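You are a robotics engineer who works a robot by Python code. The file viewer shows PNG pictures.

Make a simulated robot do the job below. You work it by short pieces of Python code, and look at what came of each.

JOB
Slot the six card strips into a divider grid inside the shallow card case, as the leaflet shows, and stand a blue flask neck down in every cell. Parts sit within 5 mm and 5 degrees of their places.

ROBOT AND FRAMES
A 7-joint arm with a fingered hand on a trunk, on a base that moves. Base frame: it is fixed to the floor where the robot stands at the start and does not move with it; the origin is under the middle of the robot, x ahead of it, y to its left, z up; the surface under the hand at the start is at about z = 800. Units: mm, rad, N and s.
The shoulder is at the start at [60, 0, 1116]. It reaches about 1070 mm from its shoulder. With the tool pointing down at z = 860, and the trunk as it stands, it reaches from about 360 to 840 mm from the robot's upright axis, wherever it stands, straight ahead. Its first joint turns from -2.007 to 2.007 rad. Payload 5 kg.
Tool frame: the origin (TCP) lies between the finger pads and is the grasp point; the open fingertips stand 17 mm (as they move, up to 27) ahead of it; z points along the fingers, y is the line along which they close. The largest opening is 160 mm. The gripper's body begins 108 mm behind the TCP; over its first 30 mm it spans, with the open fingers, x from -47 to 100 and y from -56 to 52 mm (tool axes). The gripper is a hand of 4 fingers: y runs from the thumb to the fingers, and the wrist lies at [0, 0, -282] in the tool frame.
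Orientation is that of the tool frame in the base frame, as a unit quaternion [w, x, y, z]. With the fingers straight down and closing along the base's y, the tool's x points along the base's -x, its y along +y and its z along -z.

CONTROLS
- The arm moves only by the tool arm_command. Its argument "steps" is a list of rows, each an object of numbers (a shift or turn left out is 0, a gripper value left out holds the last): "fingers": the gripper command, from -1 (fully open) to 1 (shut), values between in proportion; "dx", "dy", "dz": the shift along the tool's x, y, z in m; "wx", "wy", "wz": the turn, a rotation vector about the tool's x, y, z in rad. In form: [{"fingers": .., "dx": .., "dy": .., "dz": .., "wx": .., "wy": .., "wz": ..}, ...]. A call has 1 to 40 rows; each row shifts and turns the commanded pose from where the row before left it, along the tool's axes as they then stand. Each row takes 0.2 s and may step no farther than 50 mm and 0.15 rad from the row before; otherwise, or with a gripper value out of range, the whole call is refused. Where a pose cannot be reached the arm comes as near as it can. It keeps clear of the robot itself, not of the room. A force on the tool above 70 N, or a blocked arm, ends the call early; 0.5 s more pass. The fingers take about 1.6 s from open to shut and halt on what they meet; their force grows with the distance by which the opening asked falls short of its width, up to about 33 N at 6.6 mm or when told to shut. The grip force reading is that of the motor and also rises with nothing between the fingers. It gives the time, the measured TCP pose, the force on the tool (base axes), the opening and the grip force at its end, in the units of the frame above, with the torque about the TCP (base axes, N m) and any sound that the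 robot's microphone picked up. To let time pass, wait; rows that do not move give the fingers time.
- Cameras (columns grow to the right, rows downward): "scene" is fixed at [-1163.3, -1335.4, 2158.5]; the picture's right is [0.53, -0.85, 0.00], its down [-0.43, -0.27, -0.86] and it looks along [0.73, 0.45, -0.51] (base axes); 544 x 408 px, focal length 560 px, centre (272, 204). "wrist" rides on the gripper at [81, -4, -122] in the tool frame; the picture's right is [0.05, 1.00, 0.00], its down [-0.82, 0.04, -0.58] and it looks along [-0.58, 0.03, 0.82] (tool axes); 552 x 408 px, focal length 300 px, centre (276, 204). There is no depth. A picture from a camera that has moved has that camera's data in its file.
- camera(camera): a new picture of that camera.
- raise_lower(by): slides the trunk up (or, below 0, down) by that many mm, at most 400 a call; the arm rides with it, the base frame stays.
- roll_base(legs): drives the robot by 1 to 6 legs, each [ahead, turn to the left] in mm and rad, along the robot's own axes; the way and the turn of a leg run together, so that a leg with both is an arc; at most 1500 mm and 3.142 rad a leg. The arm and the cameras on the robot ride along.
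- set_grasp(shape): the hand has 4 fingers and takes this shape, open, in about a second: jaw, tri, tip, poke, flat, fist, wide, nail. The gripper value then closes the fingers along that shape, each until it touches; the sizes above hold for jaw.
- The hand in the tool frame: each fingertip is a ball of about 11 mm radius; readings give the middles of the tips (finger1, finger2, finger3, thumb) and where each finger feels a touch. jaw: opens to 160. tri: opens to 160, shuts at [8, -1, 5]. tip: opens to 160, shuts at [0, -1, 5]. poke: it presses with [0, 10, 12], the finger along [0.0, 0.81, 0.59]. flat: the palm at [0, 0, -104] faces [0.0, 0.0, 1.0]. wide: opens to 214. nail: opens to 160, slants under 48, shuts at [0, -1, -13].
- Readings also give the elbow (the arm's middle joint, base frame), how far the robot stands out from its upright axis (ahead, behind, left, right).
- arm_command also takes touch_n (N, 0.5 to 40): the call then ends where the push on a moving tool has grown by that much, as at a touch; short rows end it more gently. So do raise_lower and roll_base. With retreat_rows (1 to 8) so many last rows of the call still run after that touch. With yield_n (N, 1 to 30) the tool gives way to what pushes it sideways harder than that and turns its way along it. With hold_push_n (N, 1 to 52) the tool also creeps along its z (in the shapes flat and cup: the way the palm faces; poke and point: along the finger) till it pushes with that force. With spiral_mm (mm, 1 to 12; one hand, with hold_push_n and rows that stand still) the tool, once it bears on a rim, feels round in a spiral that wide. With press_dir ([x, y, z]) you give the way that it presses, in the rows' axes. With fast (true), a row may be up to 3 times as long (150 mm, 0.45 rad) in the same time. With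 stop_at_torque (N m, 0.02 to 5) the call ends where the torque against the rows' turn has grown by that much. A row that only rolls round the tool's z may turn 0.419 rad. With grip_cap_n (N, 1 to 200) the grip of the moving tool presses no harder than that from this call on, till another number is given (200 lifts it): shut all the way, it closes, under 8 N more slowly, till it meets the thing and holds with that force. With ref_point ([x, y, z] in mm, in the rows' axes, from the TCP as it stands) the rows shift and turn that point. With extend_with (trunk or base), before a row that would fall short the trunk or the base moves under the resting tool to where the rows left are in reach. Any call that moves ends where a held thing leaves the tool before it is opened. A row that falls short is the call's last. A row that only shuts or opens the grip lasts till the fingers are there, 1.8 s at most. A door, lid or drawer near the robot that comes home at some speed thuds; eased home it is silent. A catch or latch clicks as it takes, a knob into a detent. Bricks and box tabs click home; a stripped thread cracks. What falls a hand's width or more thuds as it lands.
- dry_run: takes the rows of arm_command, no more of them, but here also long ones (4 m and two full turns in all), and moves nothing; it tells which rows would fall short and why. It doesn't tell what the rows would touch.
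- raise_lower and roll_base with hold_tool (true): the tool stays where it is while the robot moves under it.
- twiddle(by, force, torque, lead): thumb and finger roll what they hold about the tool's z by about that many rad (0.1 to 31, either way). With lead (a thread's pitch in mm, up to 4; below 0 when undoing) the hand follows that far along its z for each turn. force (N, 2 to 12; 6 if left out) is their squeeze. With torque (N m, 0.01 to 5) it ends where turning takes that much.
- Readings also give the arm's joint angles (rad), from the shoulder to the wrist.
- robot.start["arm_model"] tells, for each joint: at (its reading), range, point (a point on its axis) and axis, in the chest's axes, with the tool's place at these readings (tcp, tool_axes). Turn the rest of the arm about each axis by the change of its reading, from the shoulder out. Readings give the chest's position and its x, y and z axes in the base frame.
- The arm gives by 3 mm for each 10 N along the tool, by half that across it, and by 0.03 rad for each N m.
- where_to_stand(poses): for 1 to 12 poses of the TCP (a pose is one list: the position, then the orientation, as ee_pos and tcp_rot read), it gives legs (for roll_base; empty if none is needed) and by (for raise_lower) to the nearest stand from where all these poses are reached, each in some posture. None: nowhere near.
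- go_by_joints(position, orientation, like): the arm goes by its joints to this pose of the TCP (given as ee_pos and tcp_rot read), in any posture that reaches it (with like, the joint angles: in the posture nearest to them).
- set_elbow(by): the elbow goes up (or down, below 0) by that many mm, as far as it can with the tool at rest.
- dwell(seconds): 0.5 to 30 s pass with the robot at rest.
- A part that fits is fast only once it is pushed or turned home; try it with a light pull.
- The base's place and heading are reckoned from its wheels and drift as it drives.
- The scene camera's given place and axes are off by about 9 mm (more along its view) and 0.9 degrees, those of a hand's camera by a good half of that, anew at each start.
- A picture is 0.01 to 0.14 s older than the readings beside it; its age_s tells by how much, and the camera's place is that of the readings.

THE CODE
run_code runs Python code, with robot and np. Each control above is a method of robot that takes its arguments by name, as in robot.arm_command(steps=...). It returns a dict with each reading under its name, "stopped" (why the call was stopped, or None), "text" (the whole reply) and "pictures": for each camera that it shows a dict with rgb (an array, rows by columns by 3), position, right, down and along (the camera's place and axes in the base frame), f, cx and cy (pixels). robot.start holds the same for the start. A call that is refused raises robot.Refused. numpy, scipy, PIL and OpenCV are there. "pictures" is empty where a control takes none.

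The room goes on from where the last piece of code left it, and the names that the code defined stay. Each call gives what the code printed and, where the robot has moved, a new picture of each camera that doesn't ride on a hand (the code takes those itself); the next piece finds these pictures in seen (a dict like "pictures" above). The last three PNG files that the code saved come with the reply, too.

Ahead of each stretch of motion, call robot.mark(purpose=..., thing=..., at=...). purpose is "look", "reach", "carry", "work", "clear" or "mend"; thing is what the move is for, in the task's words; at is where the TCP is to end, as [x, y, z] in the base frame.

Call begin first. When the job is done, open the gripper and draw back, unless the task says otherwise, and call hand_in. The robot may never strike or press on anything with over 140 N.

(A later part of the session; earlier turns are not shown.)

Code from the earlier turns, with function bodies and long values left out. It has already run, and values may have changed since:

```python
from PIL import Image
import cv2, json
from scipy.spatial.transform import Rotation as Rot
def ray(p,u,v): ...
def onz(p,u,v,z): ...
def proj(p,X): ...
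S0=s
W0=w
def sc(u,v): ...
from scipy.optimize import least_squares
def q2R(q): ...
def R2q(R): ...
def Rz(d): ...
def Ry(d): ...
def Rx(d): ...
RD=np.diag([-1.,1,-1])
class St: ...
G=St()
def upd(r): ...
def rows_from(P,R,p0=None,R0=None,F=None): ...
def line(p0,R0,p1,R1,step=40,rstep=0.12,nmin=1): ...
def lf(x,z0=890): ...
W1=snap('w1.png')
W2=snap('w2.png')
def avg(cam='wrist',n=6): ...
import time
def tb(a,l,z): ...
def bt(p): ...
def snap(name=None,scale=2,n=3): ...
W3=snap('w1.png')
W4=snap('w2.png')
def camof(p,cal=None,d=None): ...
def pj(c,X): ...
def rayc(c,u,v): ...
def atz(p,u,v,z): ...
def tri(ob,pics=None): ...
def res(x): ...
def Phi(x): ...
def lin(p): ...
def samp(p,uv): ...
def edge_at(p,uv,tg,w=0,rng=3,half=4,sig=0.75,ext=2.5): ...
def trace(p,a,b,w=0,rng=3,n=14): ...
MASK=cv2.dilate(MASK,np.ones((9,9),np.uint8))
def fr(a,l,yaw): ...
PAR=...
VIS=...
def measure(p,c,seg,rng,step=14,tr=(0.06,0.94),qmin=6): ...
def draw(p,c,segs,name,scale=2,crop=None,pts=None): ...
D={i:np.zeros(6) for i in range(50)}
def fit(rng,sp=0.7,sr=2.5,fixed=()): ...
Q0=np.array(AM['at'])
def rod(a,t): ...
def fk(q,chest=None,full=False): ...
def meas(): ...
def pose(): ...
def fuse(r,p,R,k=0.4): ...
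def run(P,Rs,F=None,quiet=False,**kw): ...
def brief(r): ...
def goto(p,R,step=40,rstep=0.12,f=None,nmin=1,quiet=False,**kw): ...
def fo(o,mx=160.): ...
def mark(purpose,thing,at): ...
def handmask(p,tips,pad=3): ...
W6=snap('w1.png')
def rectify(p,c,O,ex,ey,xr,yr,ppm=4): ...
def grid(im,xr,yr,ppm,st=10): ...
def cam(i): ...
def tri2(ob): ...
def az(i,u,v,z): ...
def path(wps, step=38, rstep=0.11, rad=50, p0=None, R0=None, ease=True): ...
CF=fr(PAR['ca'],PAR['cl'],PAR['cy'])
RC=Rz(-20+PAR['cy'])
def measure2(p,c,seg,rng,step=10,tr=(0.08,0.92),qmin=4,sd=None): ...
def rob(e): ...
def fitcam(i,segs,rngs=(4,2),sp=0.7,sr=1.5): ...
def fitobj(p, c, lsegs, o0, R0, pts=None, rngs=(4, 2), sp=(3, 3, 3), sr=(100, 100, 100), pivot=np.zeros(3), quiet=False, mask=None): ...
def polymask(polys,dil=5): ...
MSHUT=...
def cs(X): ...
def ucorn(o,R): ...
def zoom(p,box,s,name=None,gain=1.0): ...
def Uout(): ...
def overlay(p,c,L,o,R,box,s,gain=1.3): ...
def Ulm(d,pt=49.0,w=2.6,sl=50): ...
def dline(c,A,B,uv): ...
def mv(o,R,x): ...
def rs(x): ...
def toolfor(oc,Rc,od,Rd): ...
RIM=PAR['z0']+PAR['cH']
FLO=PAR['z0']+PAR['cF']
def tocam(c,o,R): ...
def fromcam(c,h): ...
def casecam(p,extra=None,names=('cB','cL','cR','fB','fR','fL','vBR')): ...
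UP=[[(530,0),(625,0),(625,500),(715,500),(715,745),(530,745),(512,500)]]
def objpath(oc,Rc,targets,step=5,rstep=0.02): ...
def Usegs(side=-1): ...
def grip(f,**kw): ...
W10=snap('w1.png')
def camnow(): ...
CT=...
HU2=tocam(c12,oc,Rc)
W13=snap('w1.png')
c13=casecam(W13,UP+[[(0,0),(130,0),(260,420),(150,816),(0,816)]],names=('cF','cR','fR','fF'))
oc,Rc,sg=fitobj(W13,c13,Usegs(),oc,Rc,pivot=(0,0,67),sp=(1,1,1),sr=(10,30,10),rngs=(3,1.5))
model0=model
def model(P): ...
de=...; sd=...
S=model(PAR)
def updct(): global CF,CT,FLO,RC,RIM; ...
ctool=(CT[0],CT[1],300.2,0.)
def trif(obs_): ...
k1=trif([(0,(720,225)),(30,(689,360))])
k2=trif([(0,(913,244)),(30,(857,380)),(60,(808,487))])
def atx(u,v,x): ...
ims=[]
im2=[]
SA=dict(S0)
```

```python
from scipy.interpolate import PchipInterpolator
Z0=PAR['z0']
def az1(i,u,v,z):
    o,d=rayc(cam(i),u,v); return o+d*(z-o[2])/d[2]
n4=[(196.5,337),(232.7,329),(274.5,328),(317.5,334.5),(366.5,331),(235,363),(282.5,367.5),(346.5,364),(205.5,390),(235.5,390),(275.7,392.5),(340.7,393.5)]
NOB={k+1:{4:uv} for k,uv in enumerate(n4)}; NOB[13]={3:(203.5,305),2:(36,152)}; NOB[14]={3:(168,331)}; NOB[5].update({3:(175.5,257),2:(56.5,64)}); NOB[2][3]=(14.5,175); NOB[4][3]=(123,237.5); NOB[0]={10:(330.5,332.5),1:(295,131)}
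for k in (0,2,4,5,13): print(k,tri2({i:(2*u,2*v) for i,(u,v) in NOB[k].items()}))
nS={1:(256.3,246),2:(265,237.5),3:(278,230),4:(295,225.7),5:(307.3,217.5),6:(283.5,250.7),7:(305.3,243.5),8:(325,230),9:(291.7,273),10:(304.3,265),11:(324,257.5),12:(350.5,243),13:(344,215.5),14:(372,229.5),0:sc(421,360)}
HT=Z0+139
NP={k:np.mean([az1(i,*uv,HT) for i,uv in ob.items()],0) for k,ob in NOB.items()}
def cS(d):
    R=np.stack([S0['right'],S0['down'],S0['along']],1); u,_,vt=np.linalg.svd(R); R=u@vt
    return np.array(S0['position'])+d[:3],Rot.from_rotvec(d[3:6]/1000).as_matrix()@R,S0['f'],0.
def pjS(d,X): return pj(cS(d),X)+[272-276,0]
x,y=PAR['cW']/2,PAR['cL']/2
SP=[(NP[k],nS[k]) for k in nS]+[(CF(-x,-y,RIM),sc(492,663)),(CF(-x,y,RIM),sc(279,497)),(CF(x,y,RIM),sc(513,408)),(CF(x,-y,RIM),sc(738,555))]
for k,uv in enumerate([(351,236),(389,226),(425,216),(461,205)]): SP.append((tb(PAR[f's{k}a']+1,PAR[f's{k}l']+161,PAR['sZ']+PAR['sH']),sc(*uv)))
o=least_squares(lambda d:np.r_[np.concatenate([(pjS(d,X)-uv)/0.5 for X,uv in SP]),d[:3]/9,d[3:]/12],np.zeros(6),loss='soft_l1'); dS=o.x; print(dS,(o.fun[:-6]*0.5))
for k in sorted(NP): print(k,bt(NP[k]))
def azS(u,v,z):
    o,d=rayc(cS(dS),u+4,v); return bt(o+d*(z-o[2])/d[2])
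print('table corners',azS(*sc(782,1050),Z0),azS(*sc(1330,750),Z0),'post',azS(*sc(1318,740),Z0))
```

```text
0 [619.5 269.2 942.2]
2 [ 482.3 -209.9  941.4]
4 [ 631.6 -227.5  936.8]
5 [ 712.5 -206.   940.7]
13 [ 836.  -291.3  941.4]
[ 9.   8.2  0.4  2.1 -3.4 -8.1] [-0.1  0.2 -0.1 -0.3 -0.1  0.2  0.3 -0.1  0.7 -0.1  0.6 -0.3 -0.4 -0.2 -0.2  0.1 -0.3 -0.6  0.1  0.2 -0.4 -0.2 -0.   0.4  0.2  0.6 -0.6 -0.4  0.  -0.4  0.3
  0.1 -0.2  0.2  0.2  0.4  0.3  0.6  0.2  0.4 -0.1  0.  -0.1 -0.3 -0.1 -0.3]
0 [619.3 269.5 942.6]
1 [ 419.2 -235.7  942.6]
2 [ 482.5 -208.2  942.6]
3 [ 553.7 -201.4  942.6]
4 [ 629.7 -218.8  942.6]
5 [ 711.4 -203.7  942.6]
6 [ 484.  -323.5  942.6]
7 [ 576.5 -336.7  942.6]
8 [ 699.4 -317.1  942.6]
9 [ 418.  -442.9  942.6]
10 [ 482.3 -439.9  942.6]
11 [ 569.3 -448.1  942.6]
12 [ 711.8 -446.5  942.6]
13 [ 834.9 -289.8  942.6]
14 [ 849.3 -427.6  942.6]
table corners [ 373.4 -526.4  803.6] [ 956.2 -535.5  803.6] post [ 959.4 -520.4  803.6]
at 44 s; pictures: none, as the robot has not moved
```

```python
HK=np.array([0,10,25,45,65,80,92,102,111,118,122.])
PROF=np.array([[-22,-25,-27,-28,-30,-30,-30,-28,-24,-19,-16],[40,44,51,60,67,69,66,52,36,22,16],[15,16,17.5,19,20,20,20,19,18,17,16]],float)
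NECK=np.array([138.0,16.5,18.5])
def rings(PROF,NECK,dh=2.0):
    hs=np.arange(0,122.01,dh); v=PchipInterpolator(HK,PROF.T)(hs); H,rn,rf=NECK
    hn=np.linspace(123,H,10); rr=np.where((hn<H-4),rf,rn)
    return np.r_[hs,hn],np.r_[(v[:,0]+v[:,1])/2,hn*0],np.r_[(v[:,1]-v[:,0])/2,rr],np.r_[v[:,2],rr]
def sdist(c,uv,o,R,RG):
    # signed pixel distance of points uv from the outline of a flask with origin o, axes R (u,t,h)
    hs,uc,a,b=RG; th=np.linspace(0,2*np.pi,25)[:-1]
    C=o+np.outer(uc,R[:,0])+np.outer(hs,R[:,2])
    E=pj(c,C[:,None]+a[:,None,None]*np.cos(th)[None,:,None]*R[:,0]+b[:,None,None]*np.sin(th)[None,:,None]*R[:,1])
    ang=np.linspace(0,2*np.pi,49)[:-1]; N=np.stack([np.cos(ang),np.sin(ang)])
    sup=(E@N).max(1); sup=np.maximum(sup[1:],sup[:-1])
    return ((uv@N)[:,None,:]-sup[None]).max(2).min(1)
def bluemask(p,th=22):
    I=p['rgb'].astype(float); return (I[...,2]-I[...,0])
def contour(p,th=22,excl=None,every=3,box=None):
    B=cv2.resize(bluemask(p),None,fx=3,fy=3,interpolation=cv2.INTER_LINEAR); m=(B>th).astype(np.uint8)
    m=cv2.morphologyEx(m,cv2.MORPH_CLOSE,np.ones((5,5),np.uint8))
    out=[]
    for cn in cv2.findContours(m,cv2.RETR_EXTERNAL,cv2.CHAIN_APPROX_NONE)[0]:
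        if cv2.contourArea(cn)>900: out.append((cn[::every*3,0]+0.5)/3)
    if not out: return np.zeros((0,2))
    q=np.vstack(out); h,w=p['rgb'].shape[:2]; k=(q[:,0]>2)&(q[:,0]<w-2)&(q[:,1]>2)&(q[:,1]<h-2)
    if excl is not None: k&=excl[q[:,1].astype(int).clip(0,h-1),q[:,0].astype(int).clip(0,w-1)]==0
    if box is not None: k&=(q[:,0]>box[0])&(q[:,0]<box[2])&(q[:,1]>box[1])&(q[:,1]<box[3])
    return q[k]
FL={k:np.r_[bt(NP[k])[:2],y] for k,y in {0:180,1:-75,2:-90,3:105,4:-90,5:-110,6:-90,7:-90,8:-105,9:-90,10:-90,11:0,12:-100,13:-140,14:125}.items()}
def fpose(x): return tb(x[0],x[1],Z0),Rz(-20+x[2])
VW=[(W0,cam(0),contour(W0,excl=MASK),[0]),(W1,cam(1),contour(W1,excl=MASK,box=(260,0,330,160)),[0]),(W2,cam(2),contour(W2,excl=MASK|polymask([[(195,170),(460,170),(460,330),(180,330)]]),box=(0,0,140,170)),[4,5,13,14]),
 (W3,cam(3),contour(W3,excl=MASK|polymask([[(410,485),(1000,150),(1000,816),(500,816)],[(40,125),(407,382),(500,200)]])),list(range(1,15))),
 (W4,cam(4),contour(W4,excl=MASK|polymask([[(400,500),(715,500),(715,541),(400,531)],[(770,605),(850,680),(900,500)]]),box=(150,250,450,408)),list(range(1,15))),
 (W10,cam(10),contour(W10,excl=polymask([[(500,500),(760,500),(760,541),(500,533)]]),box=(250,250,400,400)),[0])]
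SAc=dict(SA); qs=contour(SA,th=18,every=2,box=(240,205,390,315))+[4,0]; VW.append((SA,cS(dS),qs,list(range(1,15))))
print([len(v[2]) for v in VW])
def assign():
    RG=rings(PROF,NECK,4); A=[]
    for p,c,q,ks in VW:
        d=np.array([sdist(c,q,*fpose(FL[k]),RG) for k in ks]); j=d.argmin(0)
        for jj,k in enumerate(ks):
            if (j==jj).any(): A.append((c,q[j==jj],k))
    return A
def fitfl(shape,sg):
    global PROF,NECK
    A=assign()
    def neckres(k,x,H): return np.concatenate([(pj(cam(i),tb(x[0],x[1],Z0+H))-uv)/0.5 for i,uv in NOB[k].items()]+[(pjS(dS,tb(x[0],x[1],Z0+H))-nS[k])/0.5])
    RG=rings(PROF,NECK,4)
    for k in FL:
        Ak=[a for a in A if a[2]==k]
        FL[k]=least_squares(lambda x:np.concatenate([rob(sdist(c,q,*fpose(x),RG)/sg) for c,q,_ in Ak]+[neckres(k,x,NECK[0])]),FL[k],diff_step=1e-4,max_nfev=15).x
    if shape:
        P0=PROF.copy()
        def rs(x):
            Pq=x[:33].reshape(3,11); RG=rings(Pq,x[33:],4); sl=np.diff(Pq,axis=1)/np.diff(HK)
            return np.concatenate([rob(sdist(c,q,*fpose(FL[k]),RG)/sg) for c,q,k in A]+[neckres(k,FL[k],x[33]) for k in FL]+[(np.diff(sl,axis=1)/np.array([[.15],[.3],[.04]])).ravel(),(Pq-P0).ravel()/5])
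        x=least_squares(rs,np.r_[PROF.ravel(),NECK],diff_step=1e-3,max_nfev=8).x; PROF=x[:33].reshape(3,11); NECK=x[33:]
t=time.time()
for sh,sg in ((0,2),(1,1.5),(1,0.8),(1,0.6),(0,0.6)): fitfl(sh,sg)
print(time.time()-t); print(HK); print(PROF,NECK); [print(k,FL[k]) for k in FL]
def outline(p,c,poses,box,s,off=(0,0),gain=1.2,q=None,RG=None):
    a=zoom(p,box,s,gain=gain); hs,uc,aa,b=rings(PROF,NECK) if RG is None else RG; th=np.linspace(0,2*np.pi,41)
    for o,R in poses:
        if (o+R[:,2]*70-c[0])@c[1][:,2]<40: continue
        C=o+np.outer(uc,R[:,0])+np.outer(hs,R[:,2]); E=(pj(c,C[:,None]+aa[:,None,None]*np.cos(th)[None,:,None]*R[:,0]+b[:,None,None]*np.sin(th)[None,:,None]*R[:,1])+off-box[:2])*s
        if np.abs(E).max()>1e5: continue
        m=np.zeros(a.shape[:2],np.uint8)
        for i in range(len(hs)-1): cv2.fillConvexPoly(m,cv2.convexHull(np.vstack([E[i],E[i+1]]).astype(np.int32)),1)
        cv2.drawContours(a,cv2.findContours(m,cv2.RETR_EXTERNAL,cv2.CHAIN_APPROX_NONE)[0],-1,(255,0,0),1)
        for i in (0,-1): cv2.polylines(a,[E[i].astype(np.int32)],True,(255,255,0),1)
    for x in (q if q is not None else []): cv2.circle(a,tuple(((x+off-box[:2])*s).astype(int)),1,(0,255,0),-1)
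    return a
ps=[fpose(FL[k]) for k in FL]
Image.fromarray(np.vstack([outline(W4,cam(4),ps,(175,255,425,408),5),outline(W2,cam(2),ps,(0,0,250,170),5)])).save('a.png')
Image.fromarray(outline(SA,cS(dS),ps,(240,205,390,315),9,off=(-4,0))).save('b.png')
Image.fromarray(np.hstack([outline(W0,cam(0),ps[:1],(70,80,170,190),5),outline(W1,cam(1),ps[:1],(250,45,340,155),5),outline(W10,cam(10),ps[:1],(255,245,375,355),5)])).save('c.png')
```

```text
[47, 70, 155, 260, 422, 60, 286]
47.70887064933777
[  0.  10.  25.  45.  65.  80.  92. 102. 111. 118. 122.]
[[-32.1 -32.5 -31.4 -32.3 -34.3 -34.8 -34.3 -33.2 -29.2 -23.1 -19.4]
 [ 31.7  31.8  40.3  56.1  58.8  58.4  59.4  56.5  40.9  27.1  18.9]
 [ 16.6  16.   15.3  16.4  16.9  17.4  17.7  17.7  17.4  16.9  16.6]] [138.9  17.4  17.7]
0 [620.5 269.7 176.1]
1 [ 417.2 -237.6  -83.6]
2 [ 481.6 -209.3  -95.5]
3 [ 553.2 -203.9  107.3]
4 [ 629.7 -219.7  -83.6]
5 [ 712.5 -204.   -93.5]
6 [ 483.6 -322.6  -94.6]
7 [ 576.8 -338.7  -99.7]
8 [ 700.2 -318.6  -89.4]
9 [ 416.4 -446.7  -93.5]
10 [ 480.7 -442.1  -93.2]
11 [ 567.6 -451.6   10.6]
12 [ 713.  -447.2 -103.9]
13 [ 835.4 -290.5 -126.9]
14 [ 849.8 -430.4  126.8]
at 44 s; pictures: a.png, b.png, c.png
```

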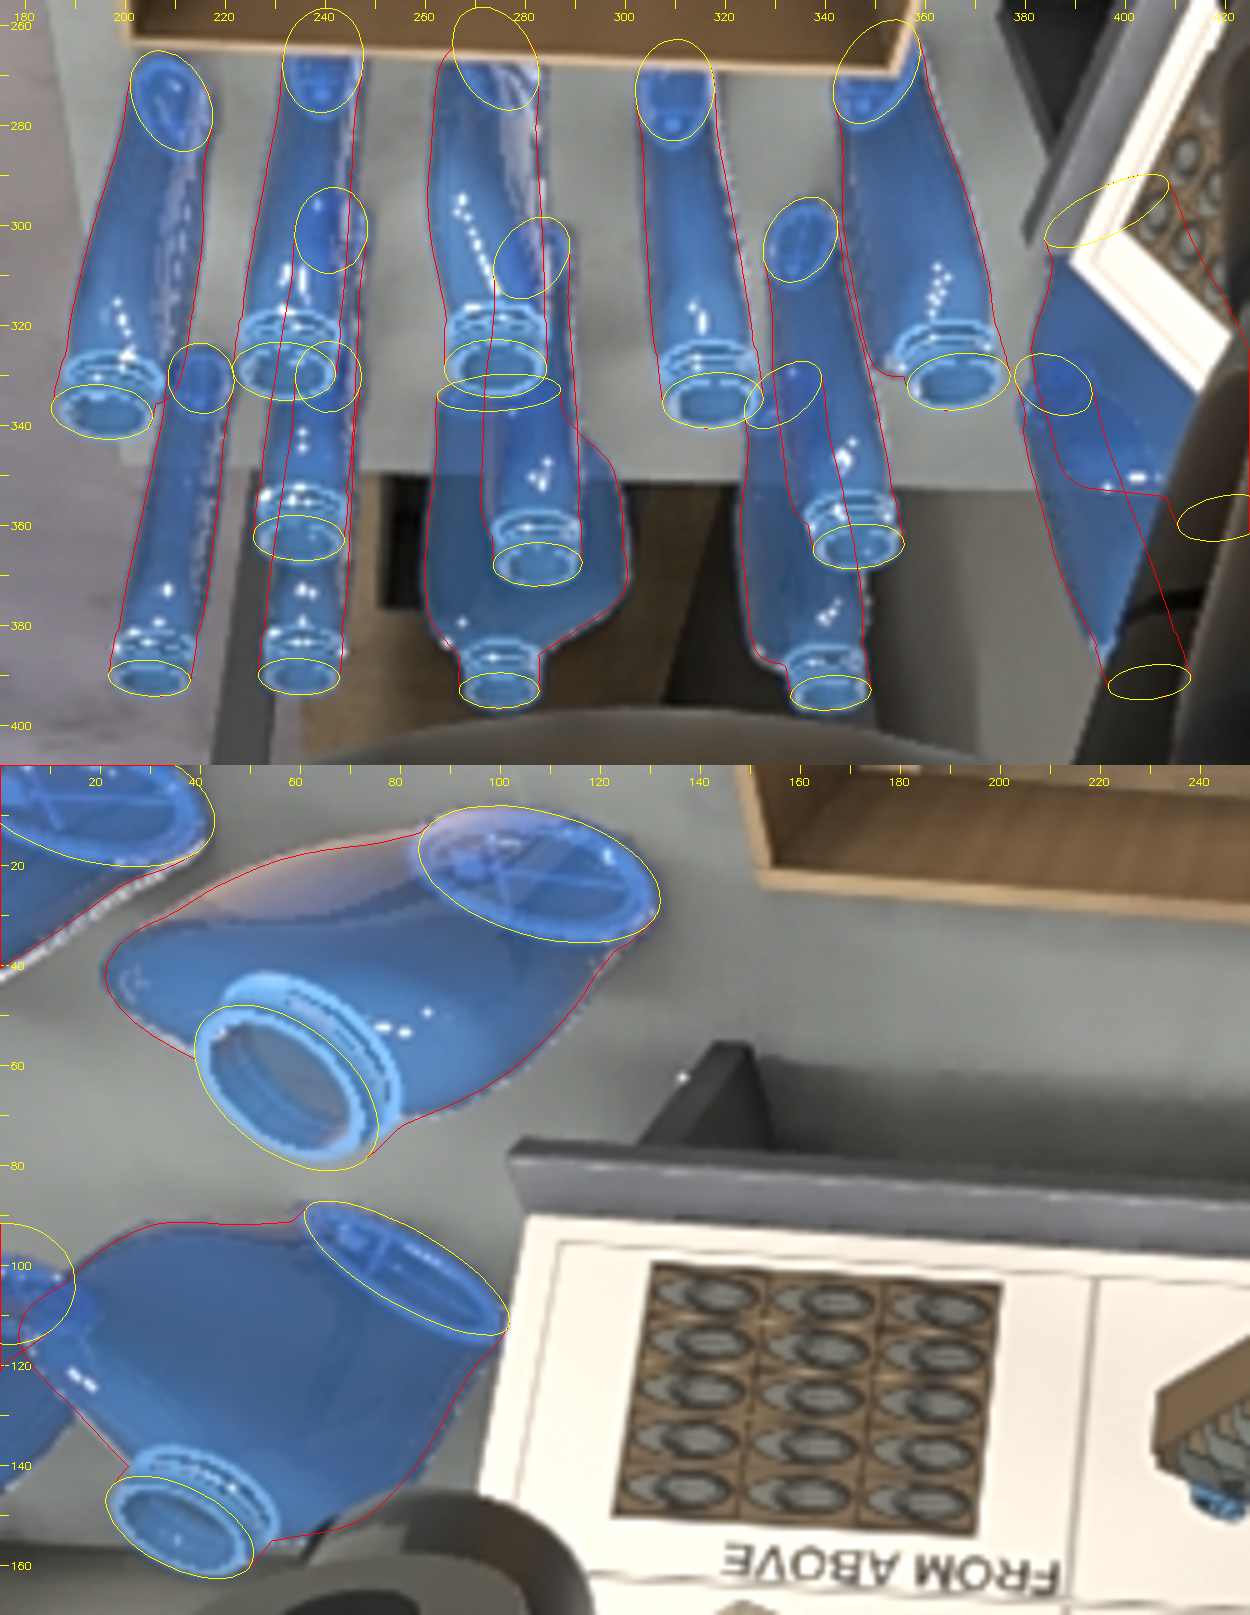

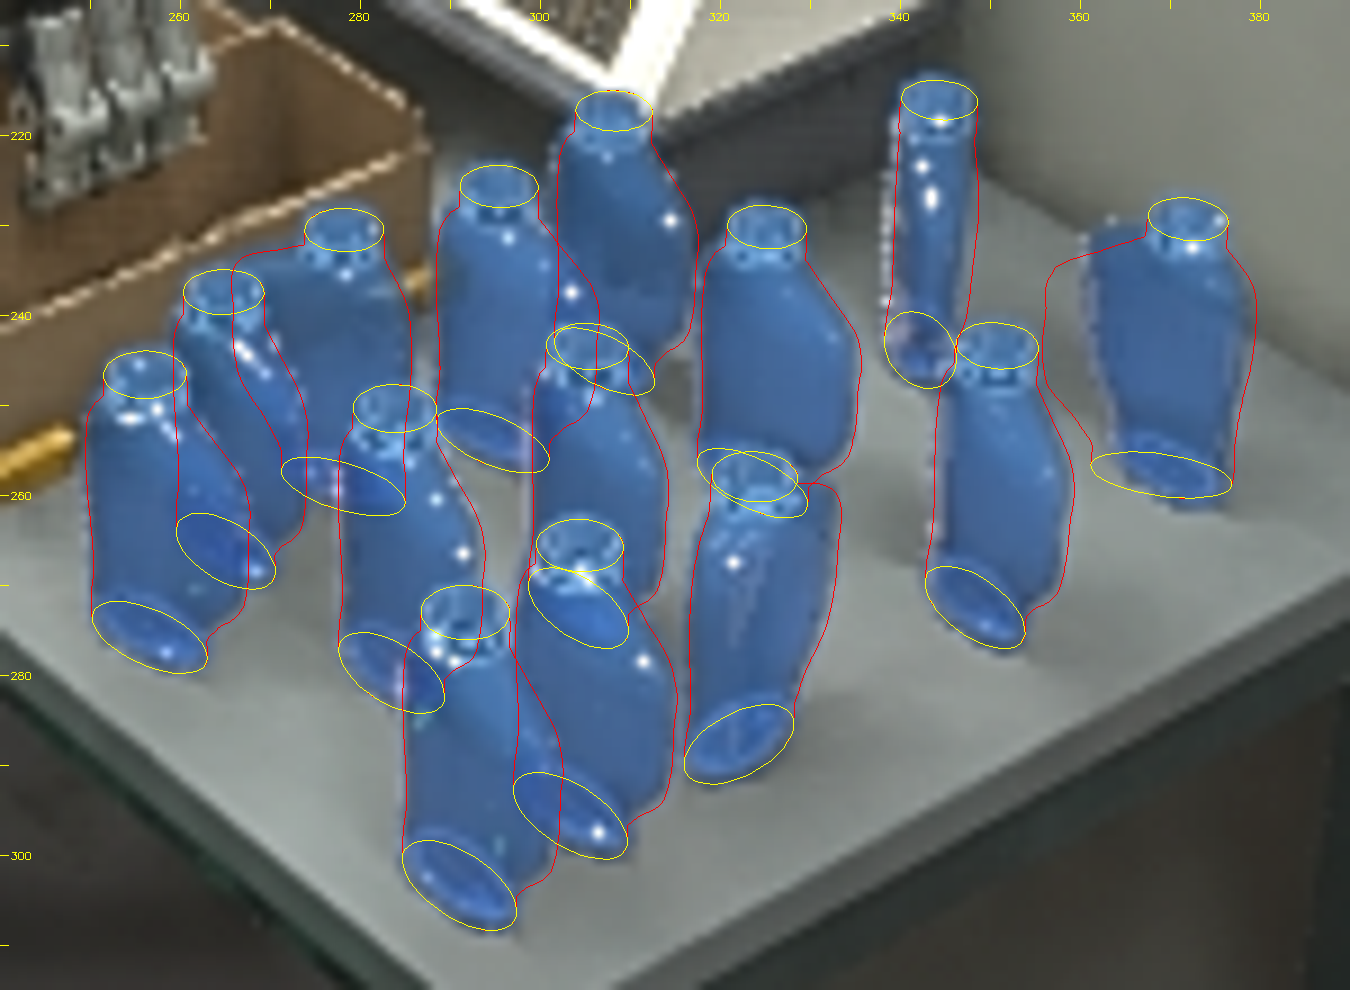

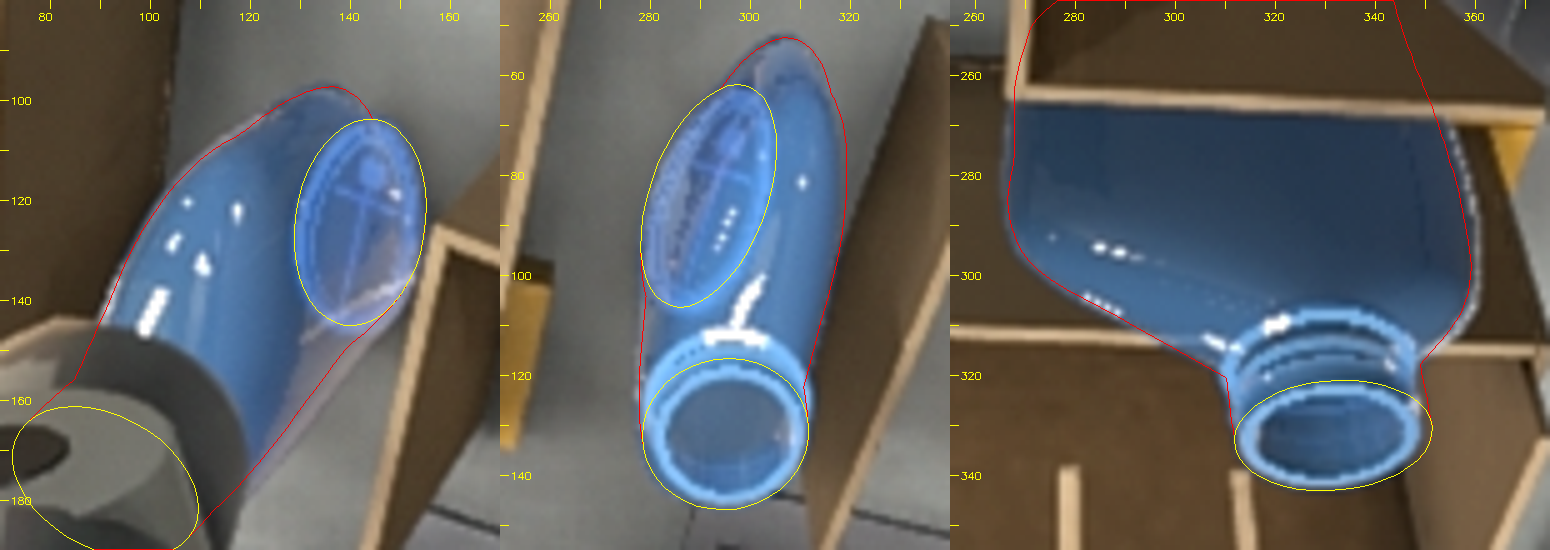

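```python
print('brush',azS(268,362,30),azS(310,340,30),'dustpan',azS(285,390,30),azS(340,352,30),'bin',azS(400,365,350))
def atx0(u,v,y):
    o,d=rayc(cS(dS),u+4,v); return o+d*(y-o[1])/d[1]
print('bracket',[atx0(170,232,y) for y in (-60,-90)],[atx0(166,252,y) for y in (-60,-90)],[atx0(140,272,y) for y in (-60,-90)])
RS=RC@Ry(-5)@Rz(-90)@RD   # flat-strip grasp: thumb toward the robot, hand leaning 5 deg that way
print(bt(RS[:,2]*100),bt(RS[:,1]*100))
def dry(wps,shift=np.zeros(3),show=True):
    P=[w[0]-shift for w in wps]; R=[w[1] for w in wps]
    t=robot.dry_run(steps=rows_from(P,R))['text']
    if show: print(t.split('fingertips at')[0].strip())
    return t
p0,R0=pose()
for d in (110,130,150):
    sh=np.array([d,0,0.]); print(d)
    dry([(p0+[0,0,130]+sh,R0),(tb(881,421,1000),RS),(tb(881,421,900),RS),(tb(881,421,1060),RS),(tb(600,421,1060),RS),(tb(482,54,1060),RS),(tb(482,54,900),RS)],sh)
```

```text
brush [630.9 -34.8  30. ] [901.5 -52.   30. ] dustpan [ 583.5 -226.1   30. ] [ 964.4 -213.6   30. ] bin [ 871.5 -643.   350. ]
bracket [array([178. , -60. , 978.9]), array([ 146.5,  -90. , 1006.9])] [array([144.1, -60. , 905.9]), array([113.4, -90. , 935.6])] [array([ -0.7, -60. , 904.1]), array([-28. , -90. , 933.8])]
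[  8.7  -0.1 -99.6] [99.6 -0.7  8.7]
110
would fall short: row 2, 3, 4 (row 2: the arm is stretched; short by 21.0 mm and 0.07 rad; another posture of the arm reaches the last pose; with extend_with the robot looks for a place from which the rows are in reach)
130
would fall short: row 4, 7 (row 4: the arm is stretched; short by 37.0 mm and 0.0 rad; the last pose is in reach with the trunk moved by -50.0 mm; with extend_with the robot looks for a place from which the rows are in reach)
150
would fall short: row 7 (row 7: joint 4 at its end (1 is at the shoulder); short by 81.0 mm and 0.0 rad; the last pose is in reach with the trunk moved by -100.0 mm; with extend_with the robot looks for a place from which the rows are in reach)
at 44 s; pictures: scene
```

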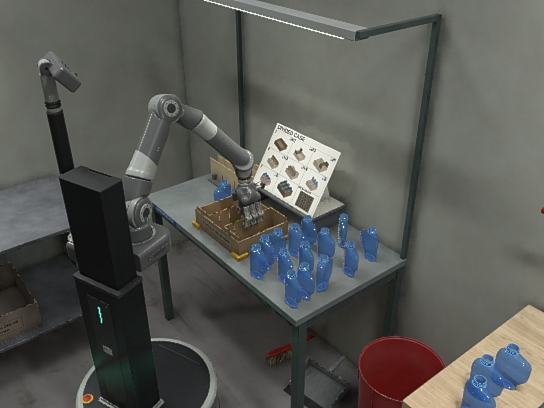

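```python
CH0=(np.zeros(3),np.eye(3))
for q4 in (0.035,0.3,0.5,0.8,2.0,2.3,2.45,2.566):
    q=Q0.copy(); q[3]=q4; _,_,pts,_=fk(q,CH0,True); print(q4,np.linalg.norm(pts[5]-pts[1]))
q=np.array([0,0,0,0.0,0,0,0]); p,R,pts,ax=fk(q,CH0,True); print(pts,ax.round(2).tolist(),p,R.round(2).tolist())
t=robot.dry_run(steps=rows_from([p0+[0,0,100]],[R0])); print(t)
print(robot.where_to_stand(poses=[list(tb(881,421,900))+R2q(RS),list(tb(881,421,960))+R2q(RS),list(tb(482,54,1000))+R2q(RS),list(tb(482,54,895))+R2q(RS)])['text'])
```

```text
0.035 781.2092318294913
0.3 783.021710783938
0.5 775.2936118740316
0.8 749.2231241354885
2.0 488.08326139654065
2.3 390.93550144372597
2.45 338.9277152658069
2.566 297.3885194886535
[[ 59.9  -0.1 -99.9]
 [ 59.9  -0.1   0.1]
 [ 59.9  -0.1 116.1]
 [ 99.5  -0.2 386.9]
 [ 59.9  -0.2 512.7]
 [ 59.9  -0.3 780. ]
 [ 59.9  -0.3 850. ]] [[0.0, 0.0, -1.0], [-0.0, 1.0, 0.0], [-0.0, -0.0, 1.0], [-0.0, 1.0, 0.0], [-0.0, -0.0, 1.0], [-0.0, 0.87, 0.5], [0.0, -0.0, 1.0]] [  59.9   -0.2 1061.8] [[-0.0, -1.0, 0.0], [1.0, -0.0, -0.0], [0.0, 0.0, 1.0]]
{'stopped': None, 'text': 'every row is in reach\nfingertips at the last pose, as now bent (base frame): [[547.0, -213.0, 969.0], [519.0, -203.0, 969.0], [491.0, -193.0, 969.0], [526.0, -183.0, 970.0]]', 'every row is in reach': '', 'fingertips at the last pose, as now bent (base frame)': [[547.0, -213.0, 969.0], [519.0, -203.0, 969.0], [491.0, -193.0, 969.0], [526.0, -183.0, 970.0]], 'pictures': {}}
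legs: [[0.0, 0.464], [335.4, 0.0], [0.0, 0.059]]
by: 0.0
at 44 s; pictures: scene
```

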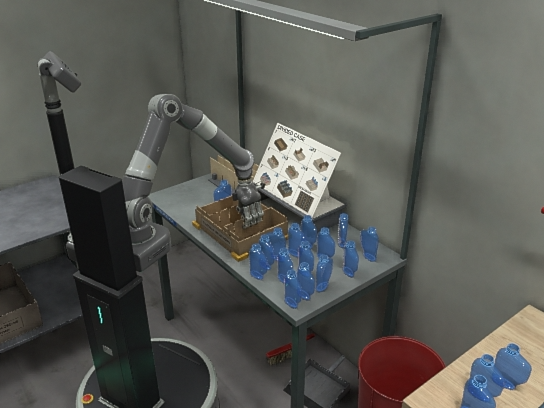

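```python
print('floor corner',az(0,770,402,0),az(0,1040,48,0))
p0,R0=pose(); mark('work','second U-shaped card strip',p0)
r=run([p0+RC@[0.3,1.4,0.3]],[R0]); 
mark('clear','second U-shaped card strip',p0+[0,0,70])
r=grip(fo(34)); W14=snap()
p0,R0=pose(); ph=tb(672,405,1010)
P,R=path([(p0+[0,0,135],R0,70),(tb(600,230,1025),Rz(-140)@RS@RS.T@RD,80),(ph,RS)])
print(robot.dry_run(steps=rows_from(P,R))['text'])
mark('reach','first flat card strip',tb(746,421,900))
r=run(P,R); W15=snap('w1.png'); W15['mask']=handmask(W15,G.last['fingertips'],6)
```

```text
floor corner [ 975.6 1200.5    0. ] [ 170.2 1188.6    0. ]
t 44.0 tb [558.6  -2.2 875.1] err [ 0.5 -0.6  1.4] [0. 0. 0.] F [-0.4 -1.   0.7] M [-0.06, 0.01, 0.01] open 0.6 grip 21.8 stop None
    {'touch': [[30.3, 1.5, 5.1], [0.4, 0.8, 5.5], [-30.3, 0.5, 5.0], [0.0, -2.1, 3.7]], 'joint angles': [-0.133, 0.578, -0.574, 1.953, 0.101, 0.824, 1.107]}
every row is in reach
fingertips at the last pose, as now bent (base frame): [[805.0, 170.0, 1008.0], [794.0, 142.0, 1008.0], [783.0, 114.0, 1008.0], [741.0, 161.0, 1005.0]]
t 49.8 tb [ 669.2  404.4 1010.7] err [-2.8 -0.6  0.7] [0.8 1.2 7.9] F [-0.1 -0.8 -1.5] M [0.01, -0.07, 0.01] open 35.2 grip 0.1 stop None
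    {'joint angles': [-0.326, 0.833, -0.197, 0.99, -0.325, 1.492, 0.086]}
at 50 s; pictures: scene, w1.png
```

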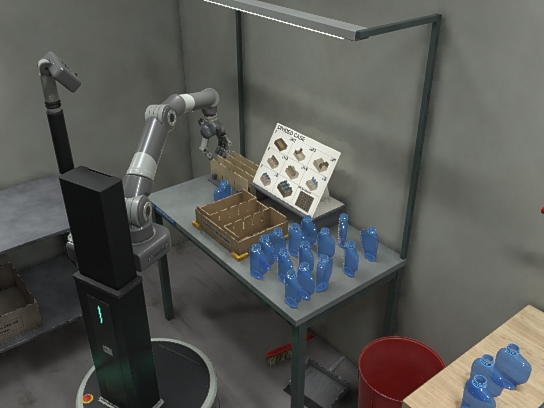

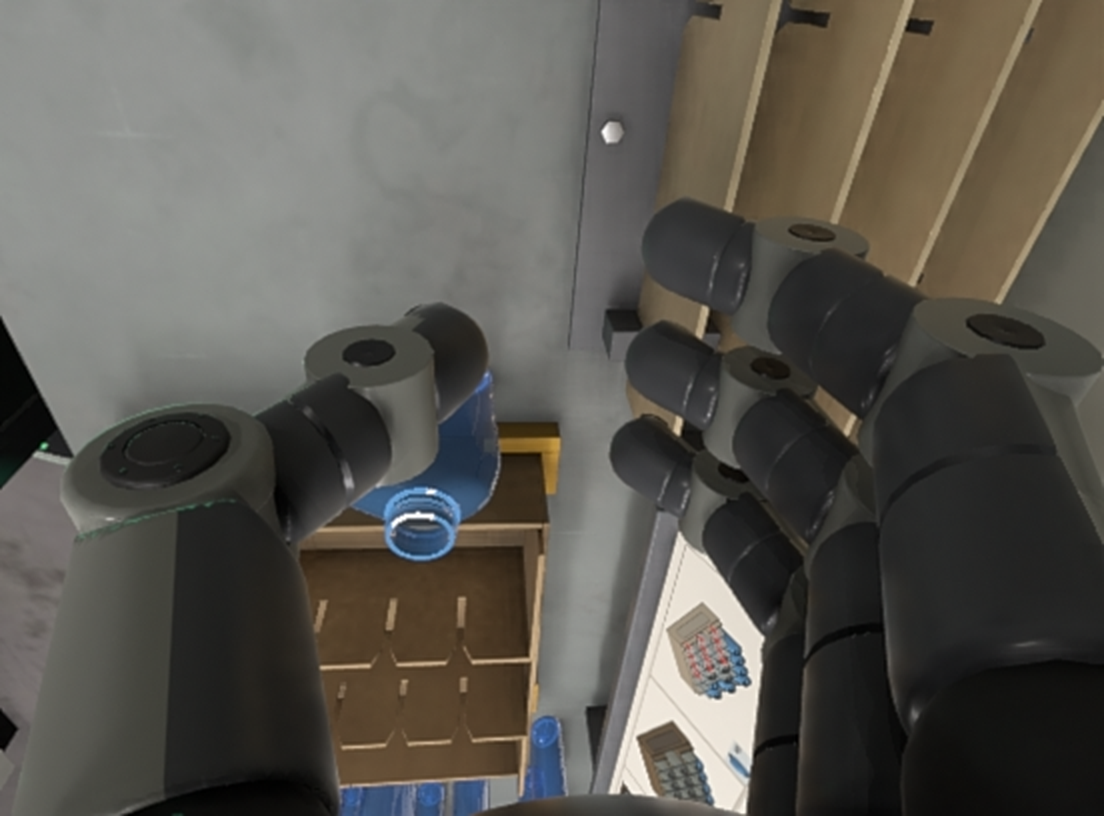

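```python
S=model(PAR); c15=fitcam(15,{n:S[n] for n in ('s0t','s1t','s2t','s3t','s0b','tF','cL','cR','cB')})
print(G.last['robot x, y, heading'])
r=robot.roll_base(legs=[[0,0.888],[217,0],[0,-1.063]],hold_tool=True); upd(r); G.est=meas(); brief(r); print(r['robot x, y, heading'],r['trunk travel left (down, up)'],r['chest position'])
W16=snap('w1.png'); W16['mask']=W15['mask']
```

```text
cam 15 [ 0.7 -0.3  0.2  0.1  0.6  1.5] {'s0t': (7, -0.0), 's1t': (7, -0.0), 's2t': (8, -0.0), 's3t': (6, 0.0), 's0b': (8, 0.0), 'tF': (5, -0.1), 'cL': (5, 0.0), 'cR': (1, -0.1), 'cB': (8, 0.2)}
[1.6, -0.8, -0.002]
t 70.8 tb [ 667.2  401.5 1010.7] err [-2.8 -0.6  0.7] [0.8 1.2 7.9] F [ 0.1  0.1 -0.2] M [-0.04, 0.03, 0.0] open 35.2 grip 0.0 stop None
    {'joint angles': [-0.201, 0.405, -0.037, 1.695, -0.326, 1.122, 0.058]}
[135.3, 165.1, -0.164] [-724.0, 266.0] [135.1, 167.1, 1114.9]
at 71 s; pictures: scene, w1.png
```

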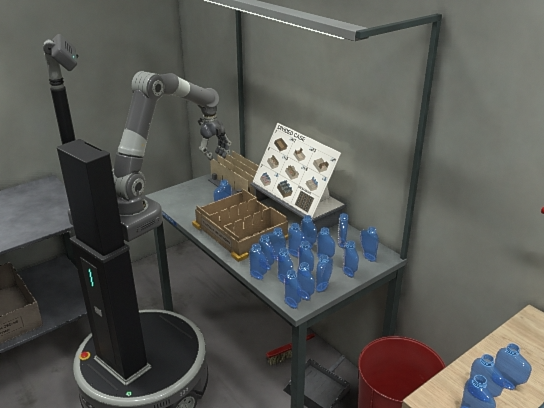

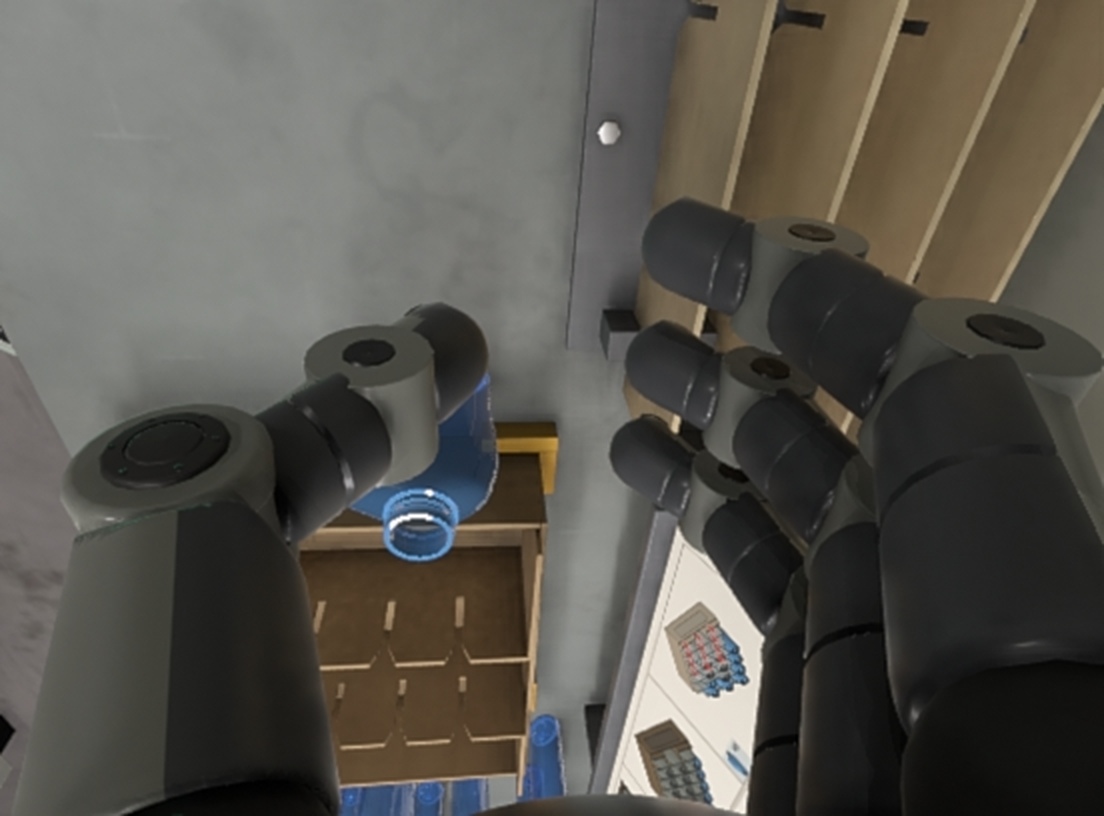

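```python
G.oR=np.eye(3); G.ot=np.zeros(3)
def meas(): return G.oR@np.array(G.last['ee_pos'],float)+G.ot, G.oR@q2R(G.last['tcp_rot'])
def snap(name=None,scale=2,n=2,pad=6):
    ps=[robot.camera(camera='wrist')['pictures']['wrist'] for _ in range(n+1)][1:]
    p=ps[-1]; p['rgb']=np.mean([q['rgb'].astype(float) for q in ps],0).round().astype(np.uint8)
    p['position']=G.oR@p['position']+G.ot
    for k in ('right','down','along'): p[k]=G.oR@p[k]
    p['ee']=pose(); p['i']=len(G.pics); D[p['i']]=np.zeros(6); G.pics.append(p); p['tips']=G.last['fingertips']; p['mask']=handmask(p,p['tips'],pad)
    if name: Image.fromarray(p['rgb']).resize((552*scale,408*scale),Image.LANCZOS).save(name)
    return p
def brief(r):
    print('t',r.get('time'),'tb',bt(G.oR@r['ee_pos']+G.ot),'err',*getattr(G,'err',()),'F',bt(r['force']),'M',bt(r['moment']).round(2).tolist(),'open',r.get('opening'),'grip',r.get('grip_force'),'stop',(r.get('stopped') or '')[:90])
    ks=[k for k in r if not k.startswith('stopped') and k not in ('time','ee_pos','force','moment','opening','grip_force','tcp_rot','shape','fingertips','elbow','trunk travel left (down, up)','robot x, y, heading','stands out','chest position','chest axes','pictures','text',"joints allow a turn about the tool's z of")]
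    print('   ',{k:r[k] for k in ks})
def reloc(p,d,k=1.0):
    # fold the planar part of a fitted camera correction into the odometry offset
    o=np.array(p['position']); dR=Rot.from_rotvec([0,0,k*d[5]/1000]).as_matrix(); dt=o+k*np.array([d[0],d[1],0])-dR@o
    G.oR=dR@G.oR; G.ot=dR@G.ot+dt; G.est=(dR@G.est[0]+dt,dR@G.est[1])
S=model(PAR); c16=fitcam(16,{n:S[n] for n in ('s0t','s1t','s2t','s3t','s0b','tF','cL','cR','cB')},rngs=(6,3,2),sp=np.array([10,10,1]),sr=np.array([1.5,1.5,20]))
reloc(W16,D[16]); print(G.ot,bt(pose()[0]))
STOP=PAR['sZ']+PAR['sH']
RS=Rz(-20.4)@Ry(-5)@Rz(-90)@RD
r=goto(tb(PAR['s0a']-2,PAR['s0l'],STOP+28),RS,f=fo(22),step=30); W17=snap('w1.png'); print(r['fingertips'])
```

```text
cam 16 [3.6 2.9 0.7 0.9 1.6 4.3] {'s0t': (7, 0.0), 's1t': (7, 0.0), 's2t': (8, -0.0), 's3t': (6, 0.0), 's0b': (9, 0.2), 'tF': (4, -0.3), 'cL': (3, 0.1), 'cR': (1, -0.2), 'cB': (8, 0.1)}
[ 4.7 -0.4  0. ] [ 670.   405.6 1010.7]
t 72.1 tb [743.6 422.4 938.1] err [-0.4  0.6  1.4] [-4.7  3.  -1.3] F [ 0.2 -0.2  0.7] M [0.03, -0.05, 0.0] open 23.9 grip 0.0 stop 
    {'joint angles': [-0.18, 0.674, -0.037, 1.457, -0.307, 1.094, 0.056]}
[[30.0, 21.0, 6.1], [0.0, 23.1, 6.3], [-29.9, 21.4, 5.6], [-0.3, -22.5, 3.6]]
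at 72 s; pictures: scene, w1.png
```

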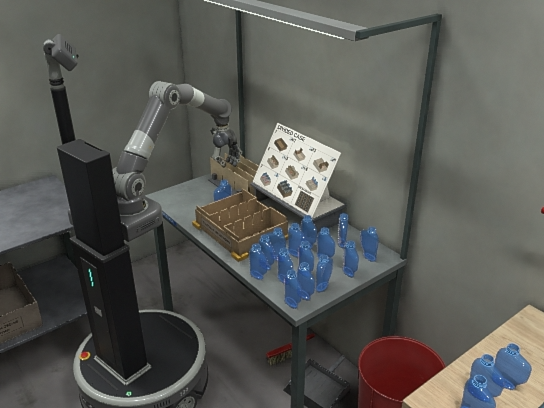

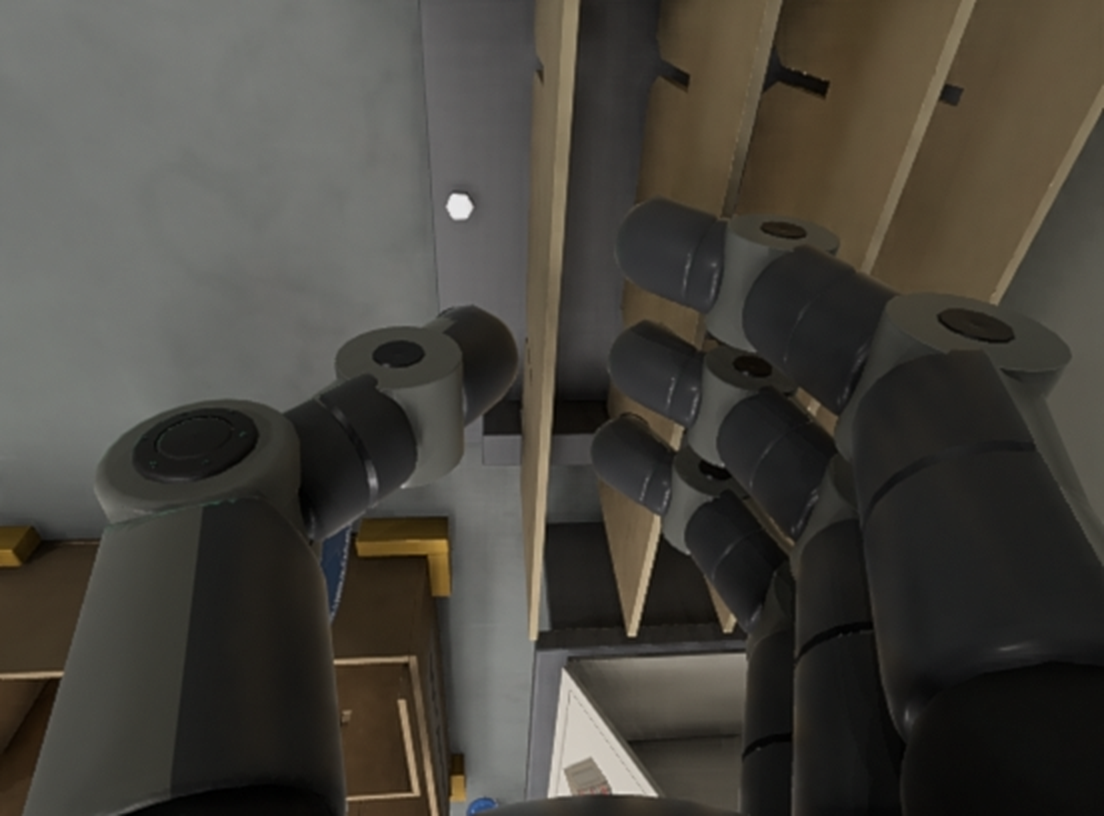

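```python
S=model(PAR); c17=fitcam(17,{n:S[n] for n in ('s0t','s1t','s2t','s3t','s0b','tF')})
def tipover(p,tips,box,s,ct=None,r=11,gain=2.0):
    ct=ctool if ct is None else ct; a=zoom(p,box,s,gain=gain)
    for tp in tips:
        d=np.array(tp,float)-ct[0]; L=np.linalg.norm(d); d/=L; e1=np.cross(d,[0,1,0]); e1/=np.linalg.norm(e1); e2=np.cross(d,e1); th=np.linspace(0,2*np.pi,60)
        X=ct[0]+d*L+(np.outer(np.cos(th),e1)+np.outer(np.sin(th),e2))*r*L/np.sqrt(L*L-r*r)
        for q in (pj(ct,X)-box[:2])*s: cv2.circle(a,(int(q[0]),int(q[1])),1,(255,0,0),-1)
    return a
Image.fromarray(tipover(W17,[(30,21.5,6),(0,21.5,6),(-30,21.5,6),(0,-23,4)],(200,85,380,265),6)).save('a.png')
```

```text
cam 17 [-1.3  0.5  0.5  0.7  0.7 -1.8] {'s0t': (20, 0.0), 's1t': (7, -0.2), 's2t': (8, -0.1), 's3t': (7, 0.1), 's0b': (14, -0.2)}
at 72 s; pictures: a.png
```

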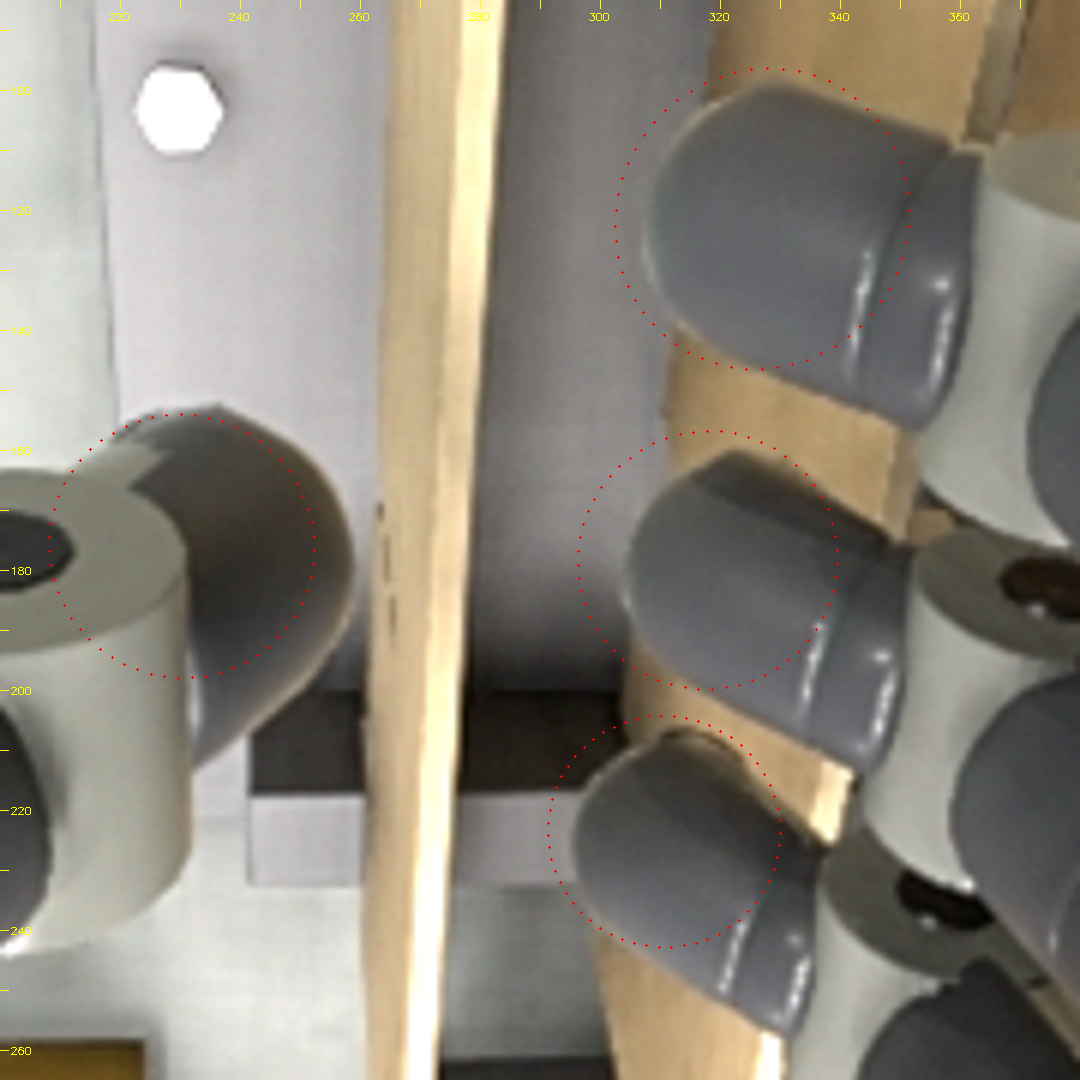

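```python
FOFF=np.array([0,2.3,-1.7])
reloc(W17,D[17],0.5)
def grabstrip(k,da=0):
    pg=tb(PAR[f's{k}a']-2.6+da,PAR[f's{k}l'],STOP-9.5)
    p0,R0=pose(); P,R=line(p0,R0,pg+[0,0,22],RS,20); P2,R2=line(pg+[0,0,22],RS,pg,RS,8)
    r=run(P+P2,R+R2,[fo(14)]*(len(P)+len(P2)),touch_n=6); G.f=fo(14)
    if r['stopped']: return False
    r=grip(1.0,grip_cap_n=22); brief(r); return True
mark('reach','first flat card strip',tb(744,422,899))
grabstrip(0); W18=snap('w1.png'); W18['mask']=MSHUT
```

```text
t 74.1 tb [744.4 420.3 899.8] err [ 1.  -1.6  0.6] [-3.1  1.9 -2.1] F [0.1 0.  0.6] M [0.03, -0.04, 0.02] open 14.3 grip 0.0 stop 
    {'joint angles': [-0.176, 0.719, -0.033, 1.484, -0.281, 1.002, 0.086]}
t 75.2 tb [744.5 420.2 899.9] err [ 1.  -1.6  0.6] [-3.1  1.9 -2.1] F [-1.  -0.7 -0.2] M [0.02, -0.02, -0.09] open 0.2 grip 21.8 stop 
    {'mean force': [0.23, 0.33, 0.06], 'touch': [[30.8, -0.2, 6.2], [-0.6, 0.8, 5.9], [-30.5, 0.6, 4.8], [-0.3, -3.2, 5.6]], 'joint angles': [-0.176, 0.719, -0.033, 1.484, -0.281, 1.002, 0.086]}
at 75 s; pictures: scene, w1.png
```

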